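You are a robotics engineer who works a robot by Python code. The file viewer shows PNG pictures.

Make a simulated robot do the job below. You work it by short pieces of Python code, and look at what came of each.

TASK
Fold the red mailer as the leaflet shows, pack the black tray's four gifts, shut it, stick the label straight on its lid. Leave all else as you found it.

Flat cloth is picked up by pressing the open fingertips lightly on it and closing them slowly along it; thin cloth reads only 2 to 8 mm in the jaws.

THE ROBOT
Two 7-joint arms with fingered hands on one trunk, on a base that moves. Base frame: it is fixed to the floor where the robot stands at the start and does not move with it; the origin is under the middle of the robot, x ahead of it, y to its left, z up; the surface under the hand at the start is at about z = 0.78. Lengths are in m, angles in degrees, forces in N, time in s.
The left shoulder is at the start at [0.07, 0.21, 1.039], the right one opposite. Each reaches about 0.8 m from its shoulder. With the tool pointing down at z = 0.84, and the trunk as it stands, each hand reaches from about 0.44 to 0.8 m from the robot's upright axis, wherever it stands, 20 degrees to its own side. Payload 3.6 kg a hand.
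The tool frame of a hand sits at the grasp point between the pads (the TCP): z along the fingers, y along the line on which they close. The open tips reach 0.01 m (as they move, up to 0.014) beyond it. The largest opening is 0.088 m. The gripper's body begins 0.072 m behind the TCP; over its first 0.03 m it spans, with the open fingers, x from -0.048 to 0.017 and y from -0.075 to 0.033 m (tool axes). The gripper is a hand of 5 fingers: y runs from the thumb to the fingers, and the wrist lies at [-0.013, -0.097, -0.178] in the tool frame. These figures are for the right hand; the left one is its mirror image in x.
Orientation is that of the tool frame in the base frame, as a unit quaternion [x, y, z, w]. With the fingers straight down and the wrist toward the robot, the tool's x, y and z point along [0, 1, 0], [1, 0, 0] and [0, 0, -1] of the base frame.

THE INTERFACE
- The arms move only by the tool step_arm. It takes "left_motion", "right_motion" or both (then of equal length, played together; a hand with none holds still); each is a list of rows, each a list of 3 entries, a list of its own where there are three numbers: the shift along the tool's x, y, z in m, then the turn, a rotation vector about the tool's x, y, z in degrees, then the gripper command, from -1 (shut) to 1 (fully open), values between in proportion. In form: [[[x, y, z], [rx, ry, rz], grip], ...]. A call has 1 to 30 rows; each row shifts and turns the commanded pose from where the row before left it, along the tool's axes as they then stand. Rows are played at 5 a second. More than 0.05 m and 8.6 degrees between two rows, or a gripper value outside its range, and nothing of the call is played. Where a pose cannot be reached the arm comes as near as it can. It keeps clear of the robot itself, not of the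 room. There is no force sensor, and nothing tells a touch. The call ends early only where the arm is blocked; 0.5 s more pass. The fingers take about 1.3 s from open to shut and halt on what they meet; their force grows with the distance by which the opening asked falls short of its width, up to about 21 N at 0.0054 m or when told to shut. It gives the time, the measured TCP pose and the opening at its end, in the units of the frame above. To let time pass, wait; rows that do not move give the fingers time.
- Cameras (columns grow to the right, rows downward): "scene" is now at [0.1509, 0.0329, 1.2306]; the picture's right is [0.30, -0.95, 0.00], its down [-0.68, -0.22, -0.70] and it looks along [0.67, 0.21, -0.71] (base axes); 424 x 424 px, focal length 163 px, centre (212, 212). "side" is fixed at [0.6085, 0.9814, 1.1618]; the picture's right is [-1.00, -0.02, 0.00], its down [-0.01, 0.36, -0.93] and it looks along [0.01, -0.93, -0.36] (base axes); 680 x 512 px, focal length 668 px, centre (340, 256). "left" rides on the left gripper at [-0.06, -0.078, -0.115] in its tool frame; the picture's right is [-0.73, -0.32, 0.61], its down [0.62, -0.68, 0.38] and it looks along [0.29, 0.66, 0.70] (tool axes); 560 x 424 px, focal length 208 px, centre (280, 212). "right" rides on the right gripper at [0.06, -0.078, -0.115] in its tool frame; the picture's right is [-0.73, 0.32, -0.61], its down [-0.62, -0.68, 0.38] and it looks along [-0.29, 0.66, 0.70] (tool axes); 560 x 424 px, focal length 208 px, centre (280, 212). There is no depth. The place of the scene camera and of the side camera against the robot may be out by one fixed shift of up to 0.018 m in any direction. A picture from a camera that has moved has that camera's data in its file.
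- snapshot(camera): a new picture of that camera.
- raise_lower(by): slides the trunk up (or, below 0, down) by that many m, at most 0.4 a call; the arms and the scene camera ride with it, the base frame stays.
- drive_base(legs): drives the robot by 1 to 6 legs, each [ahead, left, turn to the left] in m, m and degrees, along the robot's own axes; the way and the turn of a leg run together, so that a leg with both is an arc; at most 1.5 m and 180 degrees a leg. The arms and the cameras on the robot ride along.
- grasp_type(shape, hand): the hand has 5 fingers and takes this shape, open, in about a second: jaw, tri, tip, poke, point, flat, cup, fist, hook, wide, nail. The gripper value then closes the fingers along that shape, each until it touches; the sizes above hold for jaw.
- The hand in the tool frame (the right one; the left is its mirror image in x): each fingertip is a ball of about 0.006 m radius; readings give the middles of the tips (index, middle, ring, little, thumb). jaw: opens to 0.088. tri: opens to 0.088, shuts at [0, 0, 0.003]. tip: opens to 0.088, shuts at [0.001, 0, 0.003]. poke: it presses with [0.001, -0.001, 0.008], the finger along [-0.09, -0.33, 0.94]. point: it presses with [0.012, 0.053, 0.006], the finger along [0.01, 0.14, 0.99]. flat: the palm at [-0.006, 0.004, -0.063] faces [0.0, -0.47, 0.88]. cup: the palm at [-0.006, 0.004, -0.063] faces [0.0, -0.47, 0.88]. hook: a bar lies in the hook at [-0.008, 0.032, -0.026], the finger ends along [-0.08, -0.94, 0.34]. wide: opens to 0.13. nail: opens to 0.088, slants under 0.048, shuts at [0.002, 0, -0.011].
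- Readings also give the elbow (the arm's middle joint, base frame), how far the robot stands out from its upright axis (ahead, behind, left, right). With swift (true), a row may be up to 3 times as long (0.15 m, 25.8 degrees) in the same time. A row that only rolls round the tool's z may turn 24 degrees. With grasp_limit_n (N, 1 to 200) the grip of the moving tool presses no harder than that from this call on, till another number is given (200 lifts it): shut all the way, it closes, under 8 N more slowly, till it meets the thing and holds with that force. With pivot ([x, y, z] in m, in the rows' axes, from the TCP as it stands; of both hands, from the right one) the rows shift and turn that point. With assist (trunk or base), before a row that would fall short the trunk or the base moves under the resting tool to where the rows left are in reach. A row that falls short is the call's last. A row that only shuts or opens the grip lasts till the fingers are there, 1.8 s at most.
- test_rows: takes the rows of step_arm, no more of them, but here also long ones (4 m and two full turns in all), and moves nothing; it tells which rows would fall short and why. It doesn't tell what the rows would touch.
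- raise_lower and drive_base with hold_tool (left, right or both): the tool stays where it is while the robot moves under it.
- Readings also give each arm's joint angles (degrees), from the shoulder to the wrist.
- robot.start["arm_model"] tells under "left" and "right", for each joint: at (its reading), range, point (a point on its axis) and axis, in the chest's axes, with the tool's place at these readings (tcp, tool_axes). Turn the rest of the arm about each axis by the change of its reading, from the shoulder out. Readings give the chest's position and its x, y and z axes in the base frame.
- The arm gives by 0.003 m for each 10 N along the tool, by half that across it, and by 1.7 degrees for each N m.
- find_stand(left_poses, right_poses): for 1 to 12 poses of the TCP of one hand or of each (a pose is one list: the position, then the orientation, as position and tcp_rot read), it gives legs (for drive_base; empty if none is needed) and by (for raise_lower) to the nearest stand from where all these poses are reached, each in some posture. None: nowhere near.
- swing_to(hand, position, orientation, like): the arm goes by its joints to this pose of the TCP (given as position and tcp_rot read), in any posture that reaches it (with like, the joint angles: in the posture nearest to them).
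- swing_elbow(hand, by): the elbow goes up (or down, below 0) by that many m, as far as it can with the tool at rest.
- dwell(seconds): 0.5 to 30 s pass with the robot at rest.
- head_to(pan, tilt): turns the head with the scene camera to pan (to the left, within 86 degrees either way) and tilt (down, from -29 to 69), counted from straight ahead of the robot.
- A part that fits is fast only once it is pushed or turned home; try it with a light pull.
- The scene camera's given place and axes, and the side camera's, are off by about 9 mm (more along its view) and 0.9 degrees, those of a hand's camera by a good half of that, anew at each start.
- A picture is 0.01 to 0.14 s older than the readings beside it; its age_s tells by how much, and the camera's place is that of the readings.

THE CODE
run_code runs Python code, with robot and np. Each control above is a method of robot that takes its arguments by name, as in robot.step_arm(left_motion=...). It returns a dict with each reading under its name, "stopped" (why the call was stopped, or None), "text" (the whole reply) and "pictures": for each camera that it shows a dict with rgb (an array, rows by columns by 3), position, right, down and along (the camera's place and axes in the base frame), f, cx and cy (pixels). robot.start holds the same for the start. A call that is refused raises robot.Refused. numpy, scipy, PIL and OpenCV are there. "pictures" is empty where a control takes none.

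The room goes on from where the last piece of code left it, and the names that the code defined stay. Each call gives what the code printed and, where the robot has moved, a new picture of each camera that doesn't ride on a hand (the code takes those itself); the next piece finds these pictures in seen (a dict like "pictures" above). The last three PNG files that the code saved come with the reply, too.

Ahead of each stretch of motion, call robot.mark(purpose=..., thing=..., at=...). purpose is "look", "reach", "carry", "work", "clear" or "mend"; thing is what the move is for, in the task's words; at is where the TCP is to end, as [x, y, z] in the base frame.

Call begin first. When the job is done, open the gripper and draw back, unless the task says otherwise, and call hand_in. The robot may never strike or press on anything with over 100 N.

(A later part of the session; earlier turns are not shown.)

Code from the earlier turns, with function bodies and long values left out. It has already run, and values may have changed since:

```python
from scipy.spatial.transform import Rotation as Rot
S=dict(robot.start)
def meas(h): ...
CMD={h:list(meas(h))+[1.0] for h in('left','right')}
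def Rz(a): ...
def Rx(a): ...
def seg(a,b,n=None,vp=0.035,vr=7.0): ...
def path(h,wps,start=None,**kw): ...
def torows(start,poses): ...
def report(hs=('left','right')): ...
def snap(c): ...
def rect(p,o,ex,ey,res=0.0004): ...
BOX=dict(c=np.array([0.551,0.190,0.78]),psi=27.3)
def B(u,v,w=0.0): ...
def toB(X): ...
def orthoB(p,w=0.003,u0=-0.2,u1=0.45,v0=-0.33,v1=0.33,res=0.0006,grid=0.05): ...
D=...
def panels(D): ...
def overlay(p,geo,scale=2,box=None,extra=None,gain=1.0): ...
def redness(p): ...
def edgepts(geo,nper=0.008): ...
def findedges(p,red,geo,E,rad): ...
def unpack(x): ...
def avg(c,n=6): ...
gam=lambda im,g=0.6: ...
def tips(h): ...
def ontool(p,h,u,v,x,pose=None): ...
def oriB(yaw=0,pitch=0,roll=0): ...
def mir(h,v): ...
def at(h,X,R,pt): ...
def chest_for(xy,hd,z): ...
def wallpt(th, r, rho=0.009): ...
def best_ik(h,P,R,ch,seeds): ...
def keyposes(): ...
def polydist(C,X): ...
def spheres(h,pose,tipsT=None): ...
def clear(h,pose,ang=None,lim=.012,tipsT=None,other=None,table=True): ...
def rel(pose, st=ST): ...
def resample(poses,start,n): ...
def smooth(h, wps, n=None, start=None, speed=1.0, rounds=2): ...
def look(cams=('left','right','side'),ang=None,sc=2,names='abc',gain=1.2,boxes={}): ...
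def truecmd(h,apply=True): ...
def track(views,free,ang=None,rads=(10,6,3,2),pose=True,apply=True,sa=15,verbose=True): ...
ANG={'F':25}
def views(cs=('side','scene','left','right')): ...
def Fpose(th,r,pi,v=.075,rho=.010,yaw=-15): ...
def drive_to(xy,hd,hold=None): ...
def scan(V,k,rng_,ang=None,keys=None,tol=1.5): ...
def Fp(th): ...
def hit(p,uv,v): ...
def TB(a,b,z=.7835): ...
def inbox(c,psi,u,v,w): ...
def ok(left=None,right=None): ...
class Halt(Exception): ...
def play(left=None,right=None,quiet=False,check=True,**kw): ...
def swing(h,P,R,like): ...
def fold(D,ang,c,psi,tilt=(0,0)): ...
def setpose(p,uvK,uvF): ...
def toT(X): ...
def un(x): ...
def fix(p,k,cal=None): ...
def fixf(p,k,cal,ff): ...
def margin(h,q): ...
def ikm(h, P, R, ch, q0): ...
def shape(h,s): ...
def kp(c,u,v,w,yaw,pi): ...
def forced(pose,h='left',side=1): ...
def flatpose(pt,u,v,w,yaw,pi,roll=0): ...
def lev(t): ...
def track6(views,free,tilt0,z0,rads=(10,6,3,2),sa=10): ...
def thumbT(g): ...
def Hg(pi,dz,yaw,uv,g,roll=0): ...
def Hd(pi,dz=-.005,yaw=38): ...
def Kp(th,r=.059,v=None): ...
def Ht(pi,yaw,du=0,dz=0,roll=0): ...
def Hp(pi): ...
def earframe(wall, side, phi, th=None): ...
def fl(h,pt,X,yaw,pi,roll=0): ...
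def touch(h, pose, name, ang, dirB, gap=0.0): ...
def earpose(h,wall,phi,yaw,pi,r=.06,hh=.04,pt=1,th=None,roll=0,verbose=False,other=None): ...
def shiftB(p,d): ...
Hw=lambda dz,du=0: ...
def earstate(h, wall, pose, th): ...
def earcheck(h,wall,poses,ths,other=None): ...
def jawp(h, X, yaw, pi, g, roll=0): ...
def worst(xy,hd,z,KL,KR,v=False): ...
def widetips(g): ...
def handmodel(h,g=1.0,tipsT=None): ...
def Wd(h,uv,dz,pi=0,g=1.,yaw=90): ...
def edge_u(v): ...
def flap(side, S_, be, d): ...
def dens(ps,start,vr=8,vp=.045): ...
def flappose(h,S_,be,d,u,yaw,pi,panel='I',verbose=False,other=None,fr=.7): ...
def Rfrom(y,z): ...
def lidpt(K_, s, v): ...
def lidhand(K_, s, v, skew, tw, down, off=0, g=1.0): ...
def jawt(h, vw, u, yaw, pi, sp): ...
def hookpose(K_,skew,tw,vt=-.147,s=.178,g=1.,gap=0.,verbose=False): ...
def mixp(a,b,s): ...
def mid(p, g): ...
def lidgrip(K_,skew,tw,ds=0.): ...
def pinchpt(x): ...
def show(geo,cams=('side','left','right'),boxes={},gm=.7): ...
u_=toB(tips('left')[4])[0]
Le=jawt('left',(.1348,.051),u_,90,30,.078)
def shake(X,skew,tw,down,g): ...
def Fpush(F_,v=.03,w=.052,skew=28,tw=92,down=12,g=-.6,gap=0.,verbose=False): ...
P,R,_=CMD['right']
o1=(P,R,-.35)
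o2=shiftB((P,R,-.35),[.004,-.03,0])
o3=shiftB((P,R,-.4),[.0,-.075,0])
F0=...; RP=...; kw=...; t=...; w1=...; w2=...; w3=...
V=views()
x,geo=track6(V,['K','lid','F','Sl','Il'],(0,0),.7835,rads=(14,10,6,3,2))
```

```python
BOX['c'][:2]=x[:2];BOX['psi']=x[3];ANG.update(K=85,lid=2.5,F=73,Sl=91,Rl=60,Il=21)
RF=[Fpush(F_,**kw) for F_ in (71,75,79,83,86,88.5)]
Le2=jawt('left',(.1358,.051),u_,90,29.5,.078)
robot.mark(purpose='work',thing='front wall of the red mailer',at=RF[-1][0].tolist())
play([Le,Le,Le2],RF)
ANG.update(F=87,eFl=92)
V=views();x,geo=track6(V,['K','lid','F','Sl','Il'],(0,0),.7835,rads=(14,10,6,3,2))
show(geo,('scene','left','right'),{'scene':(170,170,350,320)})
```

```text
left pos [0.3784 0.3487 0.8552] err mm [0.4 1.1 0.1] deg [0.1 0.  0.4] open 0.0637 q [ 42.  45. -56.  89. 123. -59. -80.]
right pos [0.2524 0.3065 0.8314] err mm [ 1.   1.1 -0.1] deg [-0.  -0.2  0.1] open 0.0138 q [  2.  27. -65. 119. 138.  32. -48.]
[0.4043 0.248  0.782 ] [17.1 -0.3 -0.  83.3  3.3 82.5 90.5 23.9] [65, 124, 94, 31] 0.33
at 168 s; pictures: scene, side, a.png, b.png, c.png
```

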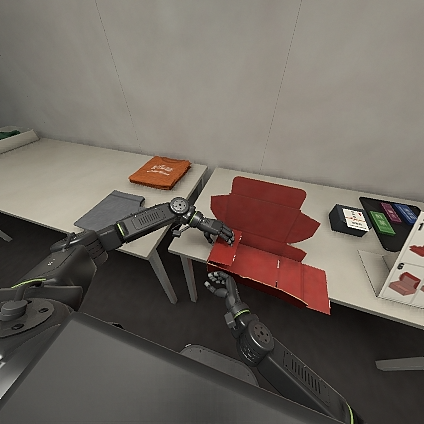

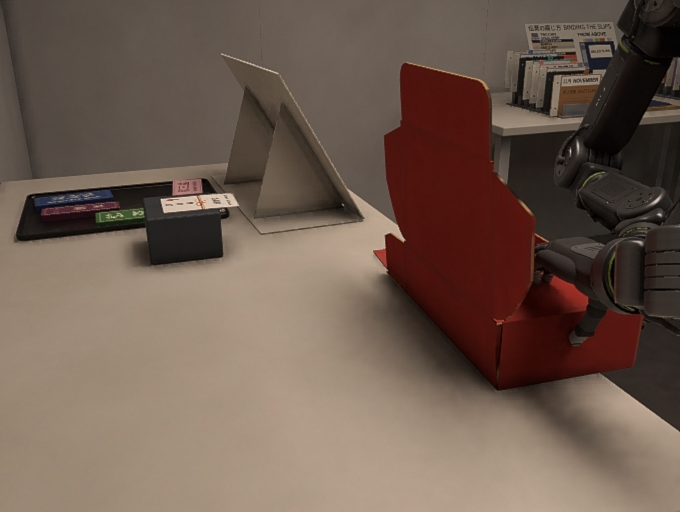

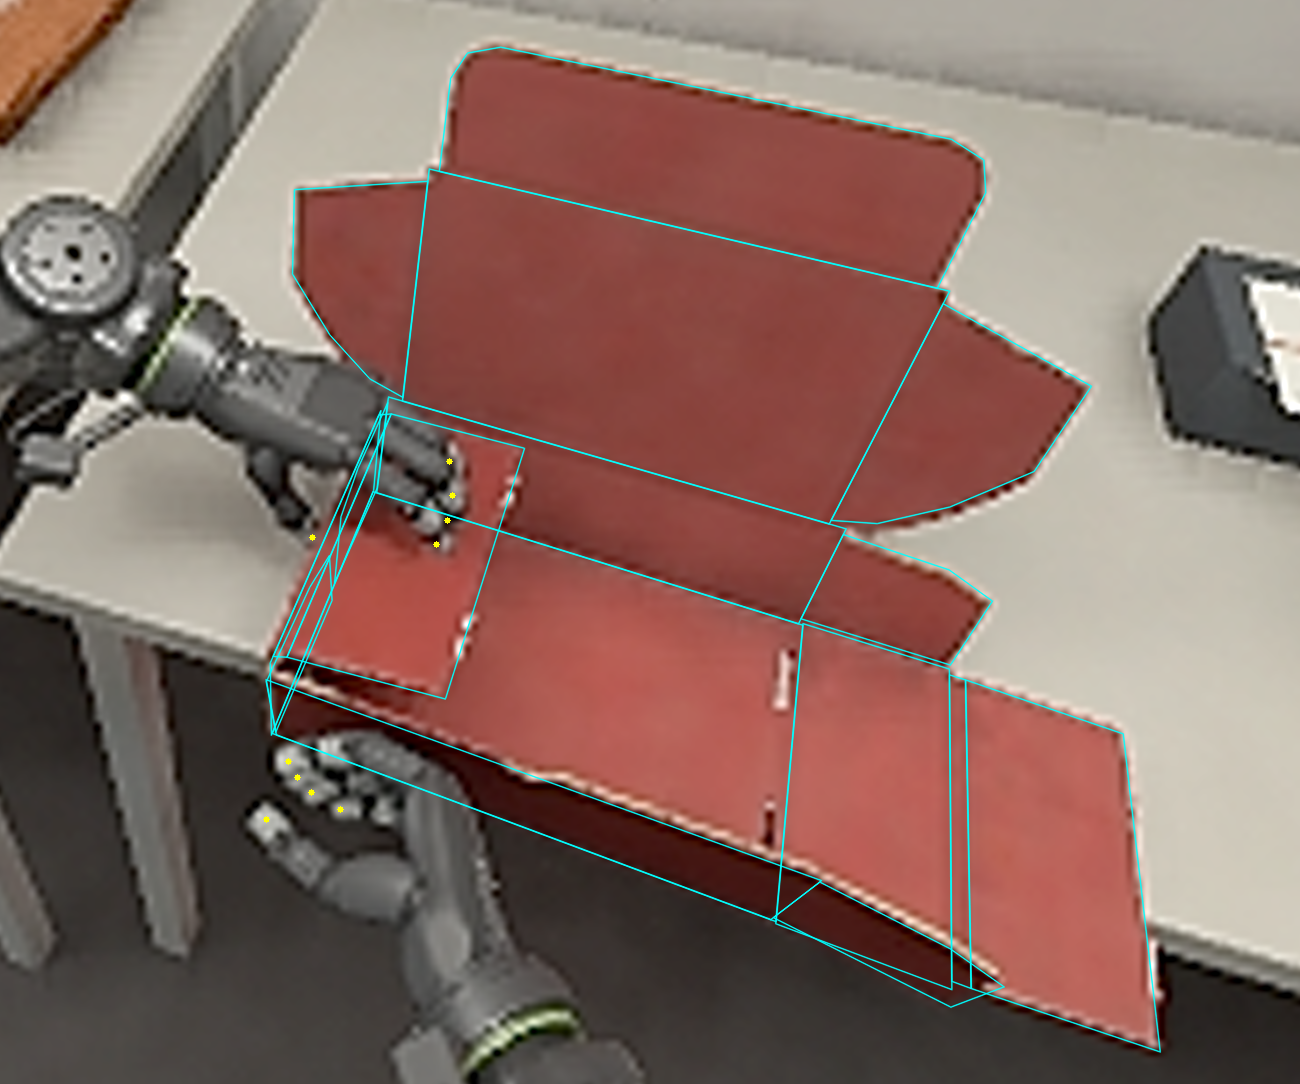

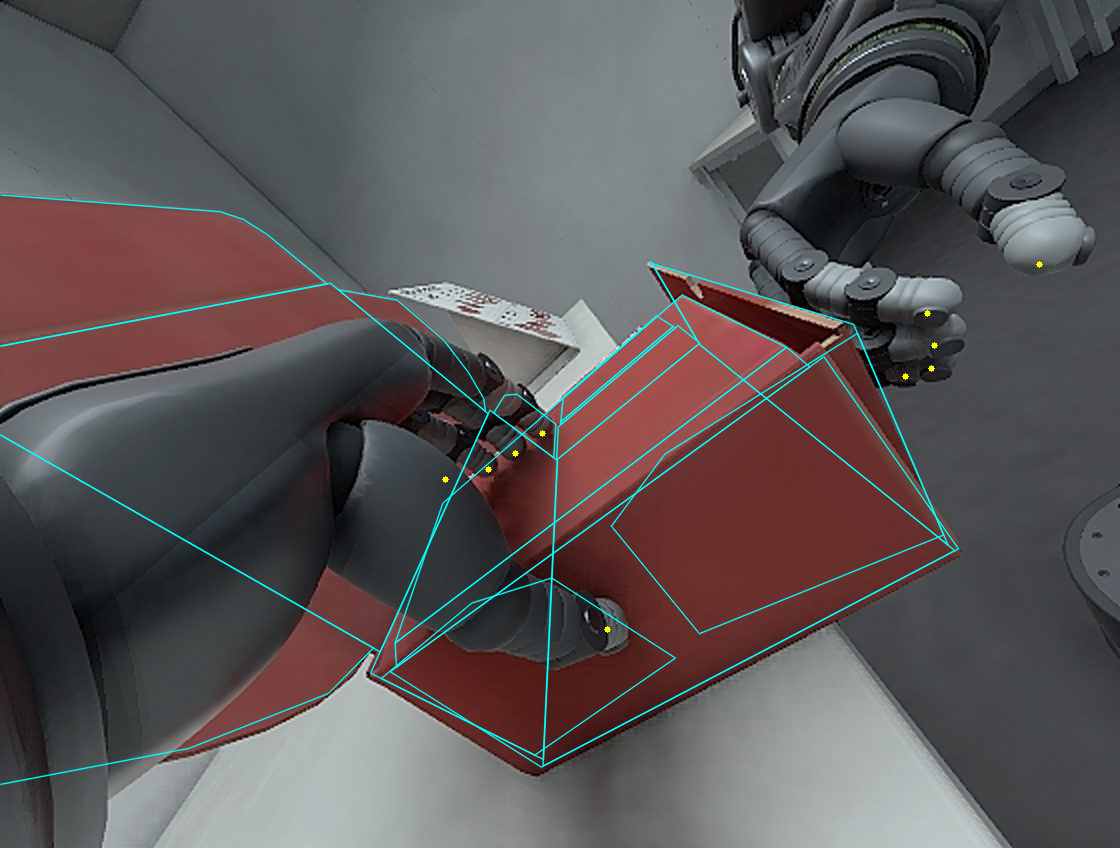

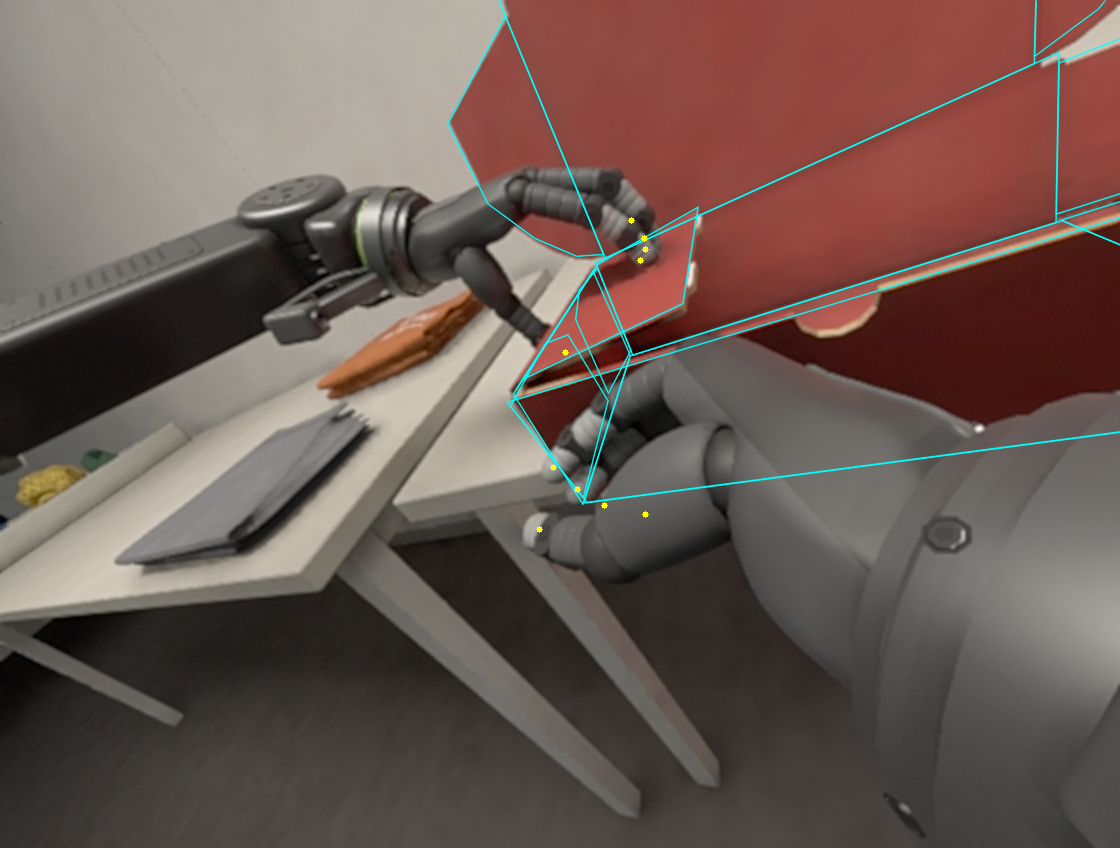

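```python
BOX['c'][:2]=[.4038,.2482];BOX['psi']=17.2;ANG.update(K=84,lid=2.5,F=84,Sl=90,Rl=62,Il=22,eFl=90)
print([toB(t).round(4) for t in tips('left')])
u_=toB(tips('left')[4])[0]
def rollpose(h,be,pi,u,d=.055,vt=.1355,dz=0.):
    r=np.radians(min(90,.72*be));b=np.radians(be)
    hv=D['a']-D['ws']*np.sin(r);hw=D['hs']+D['ws']*np.cos(r)
    vf=hv-d*np.sin(b)+.009*np.cos(b);wf=hw+d*np.cos(b)+.009*np.sin(b)
    sp=(vt-vf)/np.cos(np.radians(pi));return jawt(h,(vt,wf+dz-sp*np.sin(np.radians(pi))),u,90,pi,sp)
LR=[rollpose('left',be,pi,u_) for be,pi in [(86,29),(90,27),(97,24),(105,21),(113,18),(121,15),(128,13),(135,11)]]
for p,be in zip(LR,(86,90,97,105,113,121,128,135)): print(round(p[2],2),clear('left',p,dict(ANG,Rl=min(90,.72*be),Il=be-min(90,.72*be)),lim=.004))
RF2=[shiftB(tuple(CMD['right']),[d,0,0]) for d in (.002,.004,.005)]
robot.mark(purpose='work',thing='left inner wall of the red mailer',at=LR[-1][0].tolist())
play(LR,RF2,grasp_limit_n=18)
print(S['left_fingertips'],[toB(t).round(4) for t in tips('left')])
ANG.update(F=88,Rl=90,Il=43)
V=views();x,geo=track6(V,['K','lid','F','Sl','Il'],(0,0),.7835,rads=(14,10,6,3,2))
show(geo,('scene','left','right'),{'scene':(170,170,350,320)})
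```

```text
[array([0.0004, 0.0694, 0.0874]), array([0.0154, 0.0684, 0.088 ]), array([0.029 , 0.0697, 0.0909]), array([0.0417, 0.0759, 0.1013]), array([0.0048, 0.1363, 0.0507])]
0.57 ['Sl~tht 1', 'Il~mt -1']
0.56 ['Sl~tht 1', 'Il~mt -1']
0.54 ['eKl~tht 4', 'Sl~tht 1', 'Il~mt -1']
0.5 ['eKl~tht 4', 'Sl~tht 1', 'Il~mt -1']
0.44 ['eKl~tht 4', 'Sl~tht 1', 'Il~mt -1']
0.36 ['eKl~tht 4', 'Sl~tht 1', 'Il~it -1']
0.27 ['eKl~tht 4', 'Sl~tht 1', 'Rl~th 4', 'Il~it -1']
0.18 ['eKl~tht 4', 'Sl~tht 1', 'Rl~th 4', 'Il~it -0']
left pos [0.3781 0.3497 0.823 ] err mm [0.5 0.7 0.6] deg [ 0.1  0.  -0.1] open 0.0418 q [ 50.  43. -66.  92. 104. -58. -64.]
right pos [0.2554 0.3078 0.8311] err mm [-0.7  0.9 -0.4] deg [-0.  -0.2  0.1] open 0.0135 q [  3.  27. -65. 119. 138.  32. -48.]
[[-0.0049, 0.0288, 0.0039], [0.0091, 0.0303, 0.0042], [0.0224, 0.0278, -0.0001], [0.0369, 0.0267, -0.0109], [-0.0003, -0.024, 0.0019]] [array([0.0005, 0.0756, 0.0411]), array([0.0145, 0.074 , 0.0411]), array([0.0278, 0.0772, 0.0449]), array([0.0423, 0.0803, 0.0552]), array([0.0052, 0.1278, 0.0331])]
[0.41   0.2437 0.7834] [16.5 -0.1  0.8 88.2 -0.7 83.1 53.  42.1] [86, 118, 90, 23] 0.35
at 170 s; pictures: scene, side, a.png, b.png, c.png
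```

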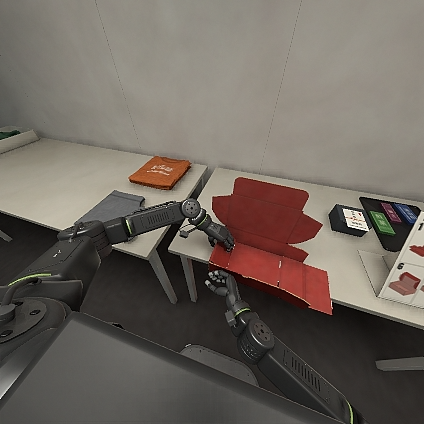

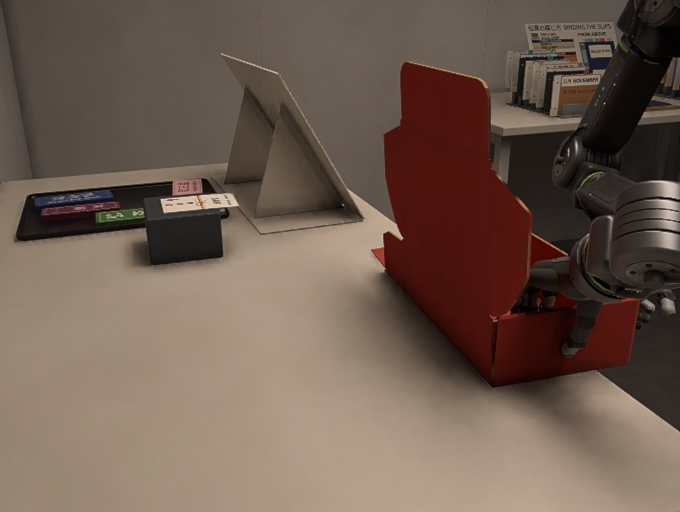

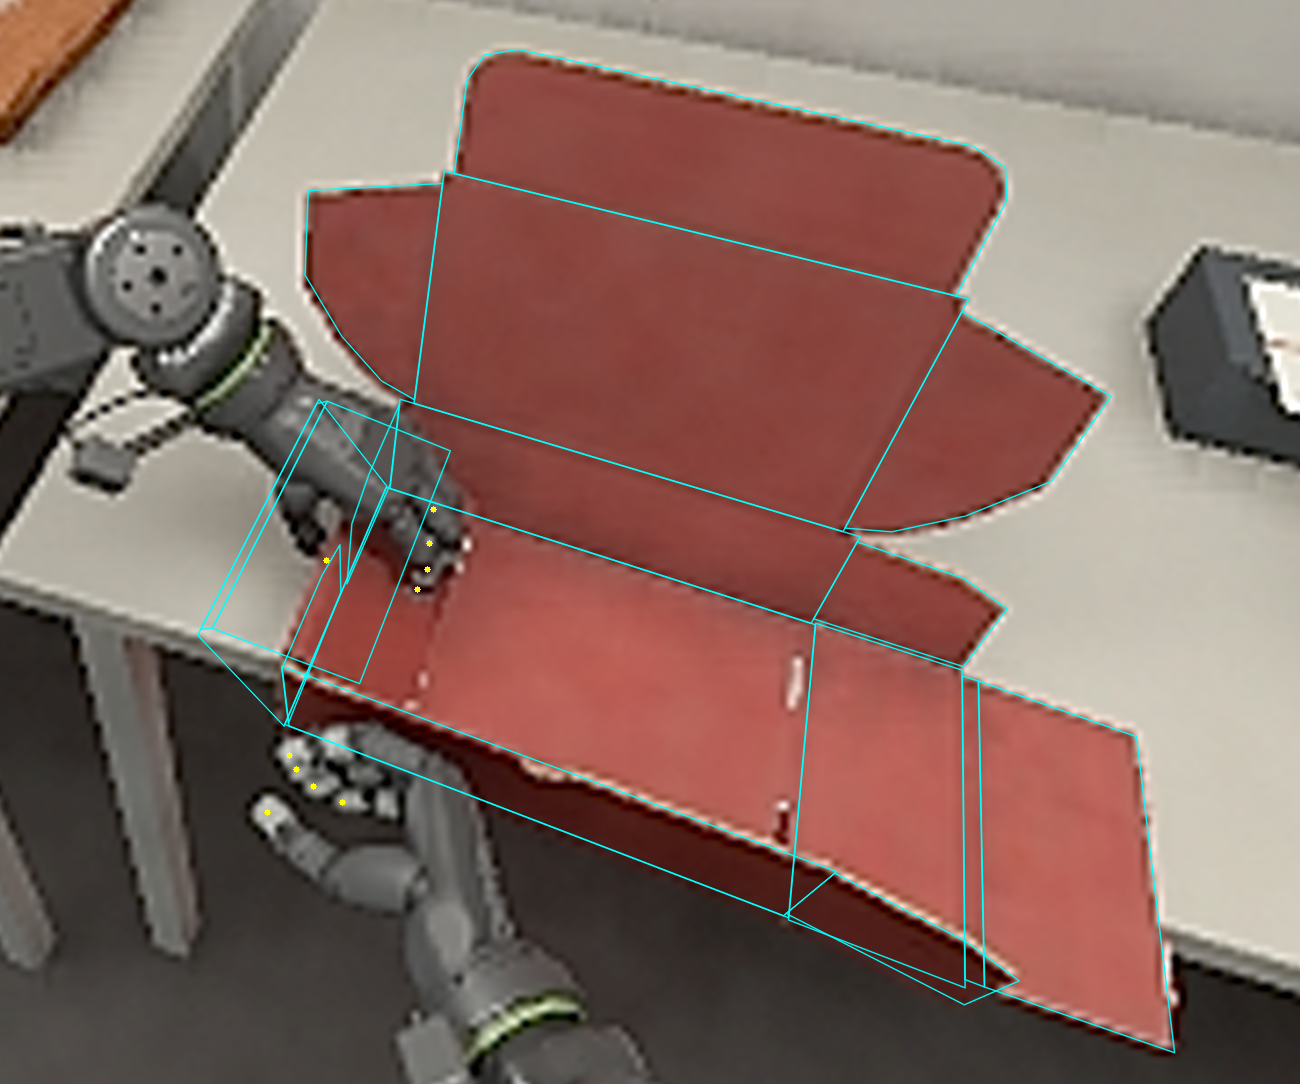

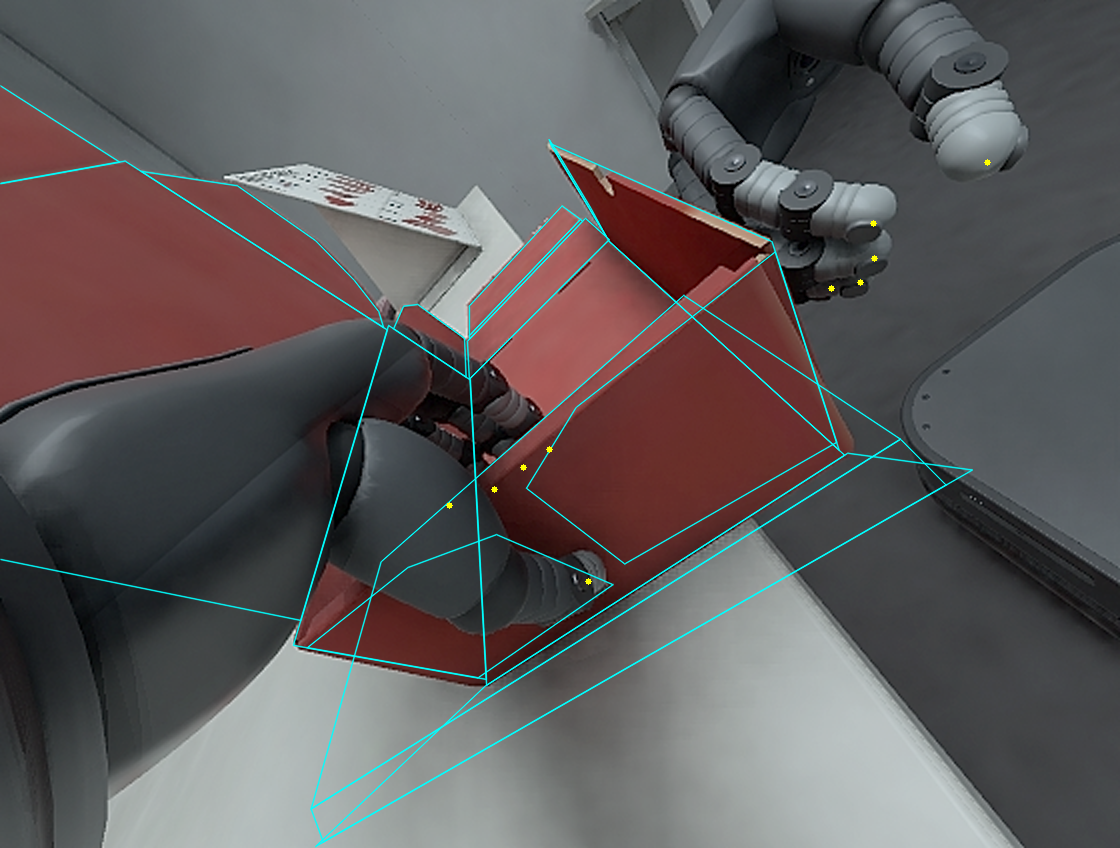

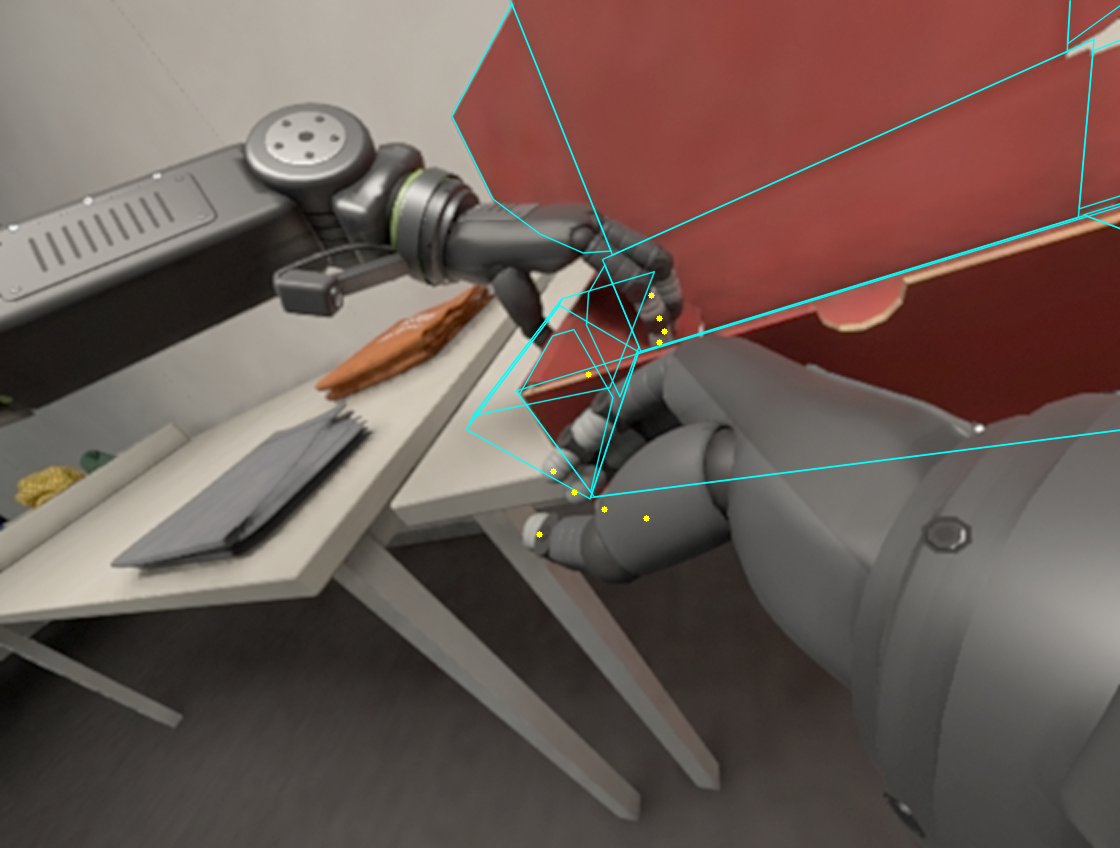

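```python
BOX['c'][:2]=x[:2];BOX['psi']=x[3];ANG.update(K=87,lid=0,F=84,Sl=90,Rl=88,Il=44)
track(V,['K','lid','F'],rads=(6,4,3,2))
print([toB(t).round(4) for t in tips('left')],toB(meas('left')[0]))
u_=toB(tips('left')[4])[0]
Rh=tuple(CMD['right'])
cur=toB(CMD['left'][0]);print(cur)
def pin(h,v,w,pi,g,u): 
    side=1 if h=='left' else -1;return (B(u,side*v,w),oriB(-side*90,pi),g)
LR=[pin('left',v,w,pi,g,u_) for v,w,pi,g in [(.1095,.034,8.5,-.1),(.1115,.030,6,-.25),(.114,.027,4,-.4),(.1165,.025,2.5,-.55),(.119,.0235,1,-.7),(.1205,.023,0,-.85),(.121,.023,0,-1.)]]
for p,be in zip(LR,(143,151,158,165,172,178,180)): print(round(p[2],2),clear('left',p,dict(ANG,Rl=90,Il=be-90),lim=.005))
```

```text
fit [0.4095 0.2439] 16.6 {'K': (88.3, 0), 'lid': (-2.6, 0), 'F': (83.9, 37)} [84, 121, 87, 21] res 0.49
[array([-0.0045,  0.0813,  0.0411]), array([0.0095, 0.0799, 0.0411]), array([0.0228, 0.0833, 0.0449]), array([0.0373, 0.0865, 0.0552]), array([-0.0004,  0.1336,  0.0331])] [0.00014772 0.11038005 0.0395    ]
[-0.00055503  0.10983939  0.03885448]
-0.1 ['eKl~tht 5', 'Sl~tht 1', 'Il~it -6']
-0.25 ['eFl~tht 4', 'eKl~tht 4', 'Sl~tht -0', 'Rl~th 5', 'Il~it -6']
-0.4 ['eFl~tht 3', 'eKl~tht 3', 'Sl~tht -1', 'Rl~th 4', 'Il~it -6']
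-0.55 ['eFl~tht 3', 'eKl~tht 3', 'Sl~tht -1', 'Rl~th 5', 'Il~it -6']
-0.7 ['eFl~tht 2', 'eKl~tht 2', 'Sl~tht -2', 'Il~it -5']
-0.85 ['eFl~tht 1', 'eKl~tht 1', 'Sl~tht -4', 'Il~it -4']
-1.0 ['eFl~tht -1', 'eKl~tht -1', 'Sl~tht -6', 'Il~rt -6']
at 170 s; pictures: none, as the robot has not moved
```

```python
play(LR+[LR[-1]],[Rh])
print(S['left_fingertips'],[toB(t).round(4) for t in tips('left')])
print([l for l in S['text'].split('\n') if 'click' in l.lower() or 'sound' in l.lower() or 'hear' in l.lower()])
ANG.update(Rl=88,Il=90)
V=views();x,geo=track6(V,['K','lid','F'],(0,0),.7835,rads=(8,6,3,2))
show(geo,('scene','left','side'),{'scene':(180,200,290,300),'side':(440,260,680,420)})
```

```text
left pos [0.3758 0.3579 0.8084] err mm [ 1.2 -1.8  1.9] deg [ 0.  -0.3  0.3] open 0.0254 q [ 55.  42. -72.  93.  94. -60. -55.]
right pos [0.2555 0.308  0.8307] err mm [-0.6  1.1 -0.8] deg [-0.  -0.2  0.1] open 0.0135 q [  3.  27. -65. 118. 138.  32. -48.]
[[-0.005, 0.0199, 0.0033], [0.0099, 0.0205, 0.0034], [0.0238, 0.0201, 0.0002], [0.0356, 0.0181, -0.01], [0.0002, -0.0133, 0.0012]] [array([-0.0046,  0.099 ,  0.0216]), array([0.0103, 0.0984, 0.0216]), array([0.0242, 0.0989, 0.0249]), array([0.0359, 0.101 , 0.0351]), array([0.0004, 0.1322, 0.0237])]
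[]
[0.4101 0.2434 0.7843] [16.7 -0.1  1.4 89.1 -1.1 83.4] [84, 111, 81, 22] 0.37
at 173 s; pictures: scene, side, a.png, b.png, c.png
```

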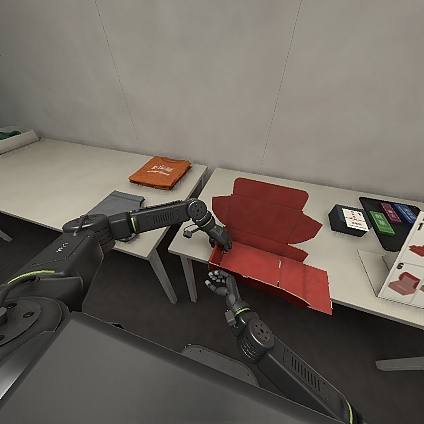

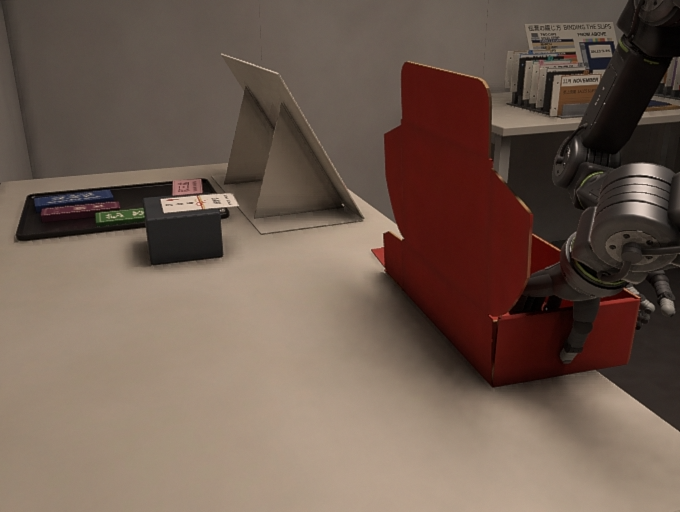

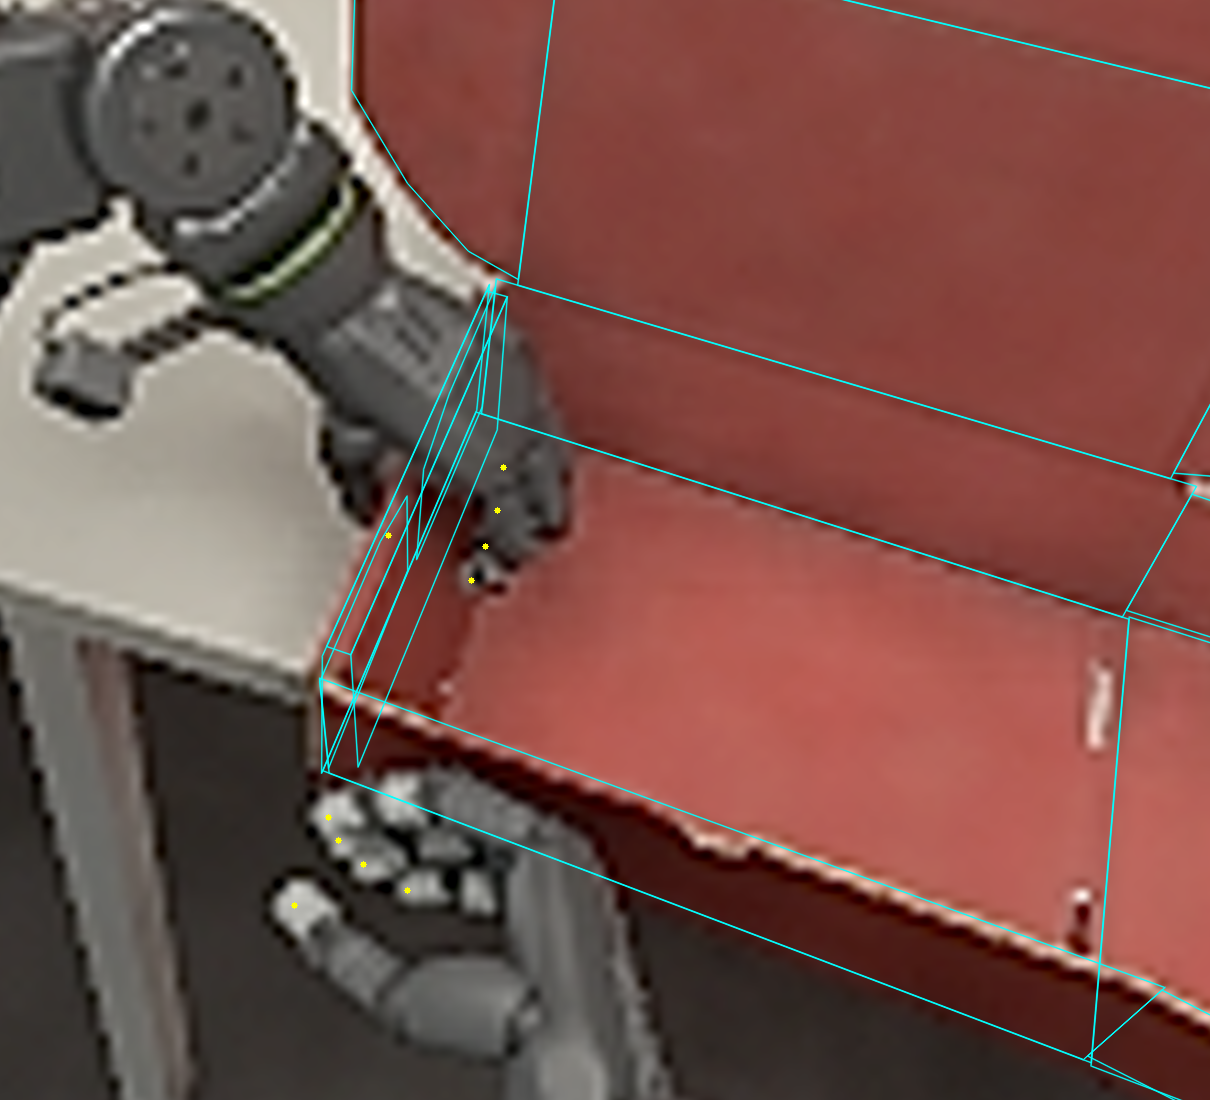

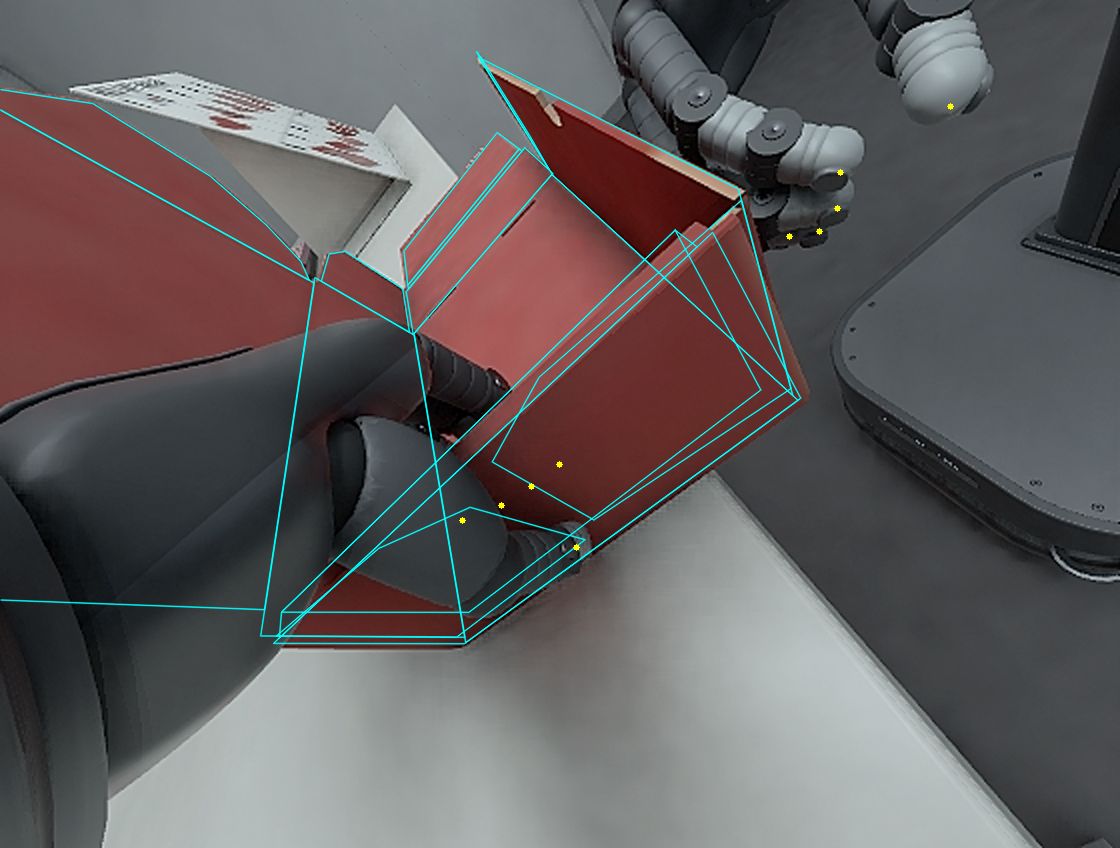

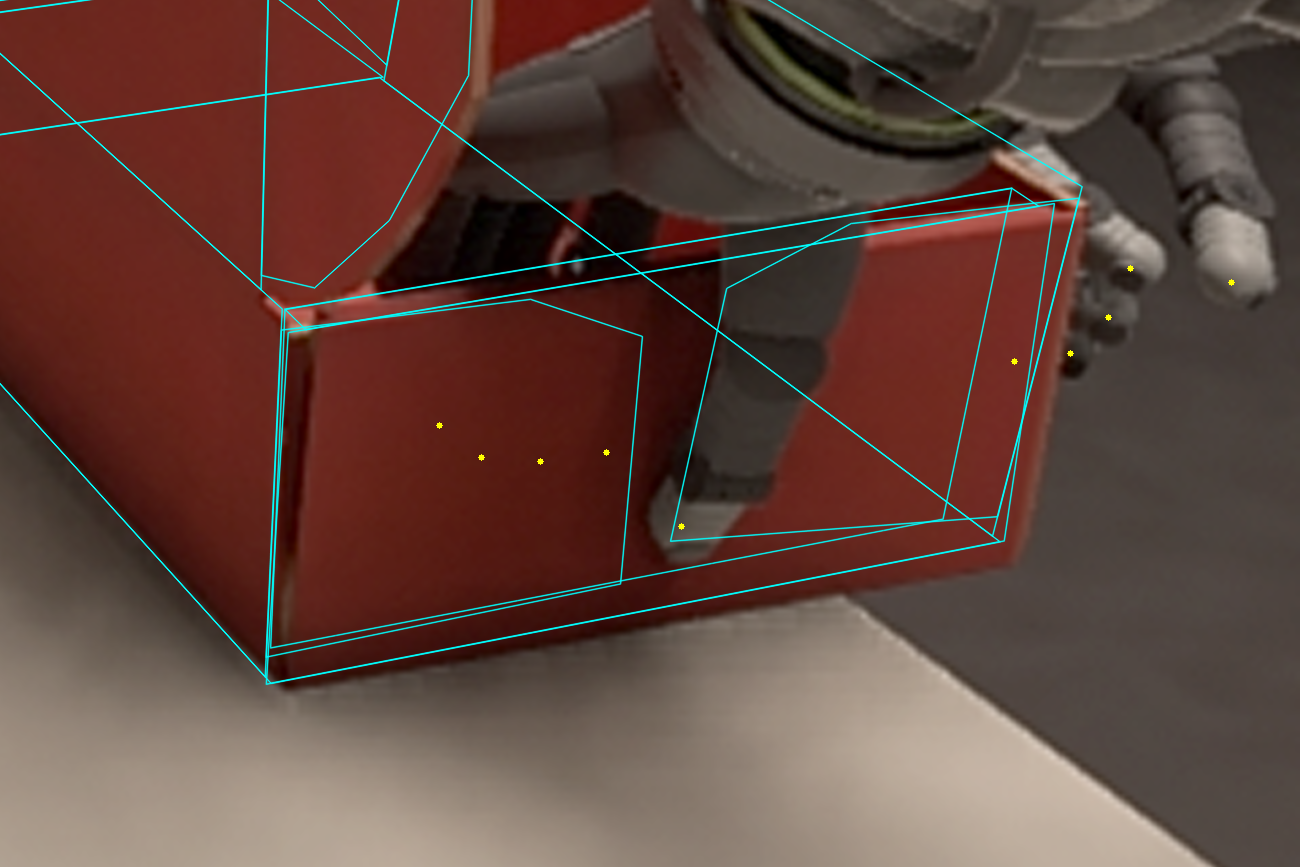

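```python
BOX['c'][:2]=[.4098,.2437];BOX['psi']=16.65
def pivot(p,pt,rv): # turn the pose about the tool point pt by the box-frame rotation vector rv (deg)
    Q=Rot.from_rotvec(Rz(BOX['psi'])@np.radians(rv)).as_matrix();X=p[0]+p[1]@np.array(pt);return (X+Q@(p[0]-X),Q@p[1],p[2])
p0=tuple(CMD['left']);th=np.array(S['left_fingertips'][4])
LR=[pivot(p0,th,[-a,0,0]) for a in (3,6,9)]
print([toB(p[0]+p[1]@np.array(S['left_fingertips'][1])).round(4) for p in [p0]+LR])
play(LR+[LR[-1]],[Rh])
print(S['left_fingertips'],[toB(t).round(4) for t in tips('left')])
V=views();x,geo=track6(V,['K','lid','F'],(0,0),.7835,rads=(8,6,3,2))
show(None,('scene','left','side'),{'scene':(180,200,290,300),'side':(440,260,680,420)})
```

```text
[array([0.0094, 0.1008, 0.0196]), array([0.0094, 0.1007, 0.0214]), array([0.0094, 0.1007, 0.0231]), array([0.0094, 0.1008, 0.0249])]
left pos [0.3752 0.3607 0.8082] err mm [ 0.7  0.6 -0.4] deg [ 0.5 -0.  -0.1] open 0.0254 q [ 51.  44. -68.  91. 103. -58. -65.]
right pos [0.2544 0.3083 0.8302] err mm [-1.7  1.4 -1.3] deg [-0.  -0.2  0.1] open 0.0135 q [  3.  27. -65. 119. 138.  32. -48.]
[[-0.005, 0.0199, 0.0033], [0.0098, 0.0212, 0.0017], [0.0238, 0.0201, 0.0002], [0.0356, 0.0181, -0.01], [-0.0001, -0.0117, 0.0014]] [array([-0.0047,  0.1019,  0.0244]), array([0.0101, 0.1008, 0.0262]), array([0.0241, 0.102 , 0.0275]), array([0.0359, 0.1055, 0.0374]), array([0.0003, 0.1334, 0.0216])]
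[0.4122 0.246  0.7848] [17.6  0.1  1.7 88.7 -0.1 84.3] [76, 115, 84, 24] 0.28
at 175 s; pictures: scene, side, a.png, b.png, c.png
```

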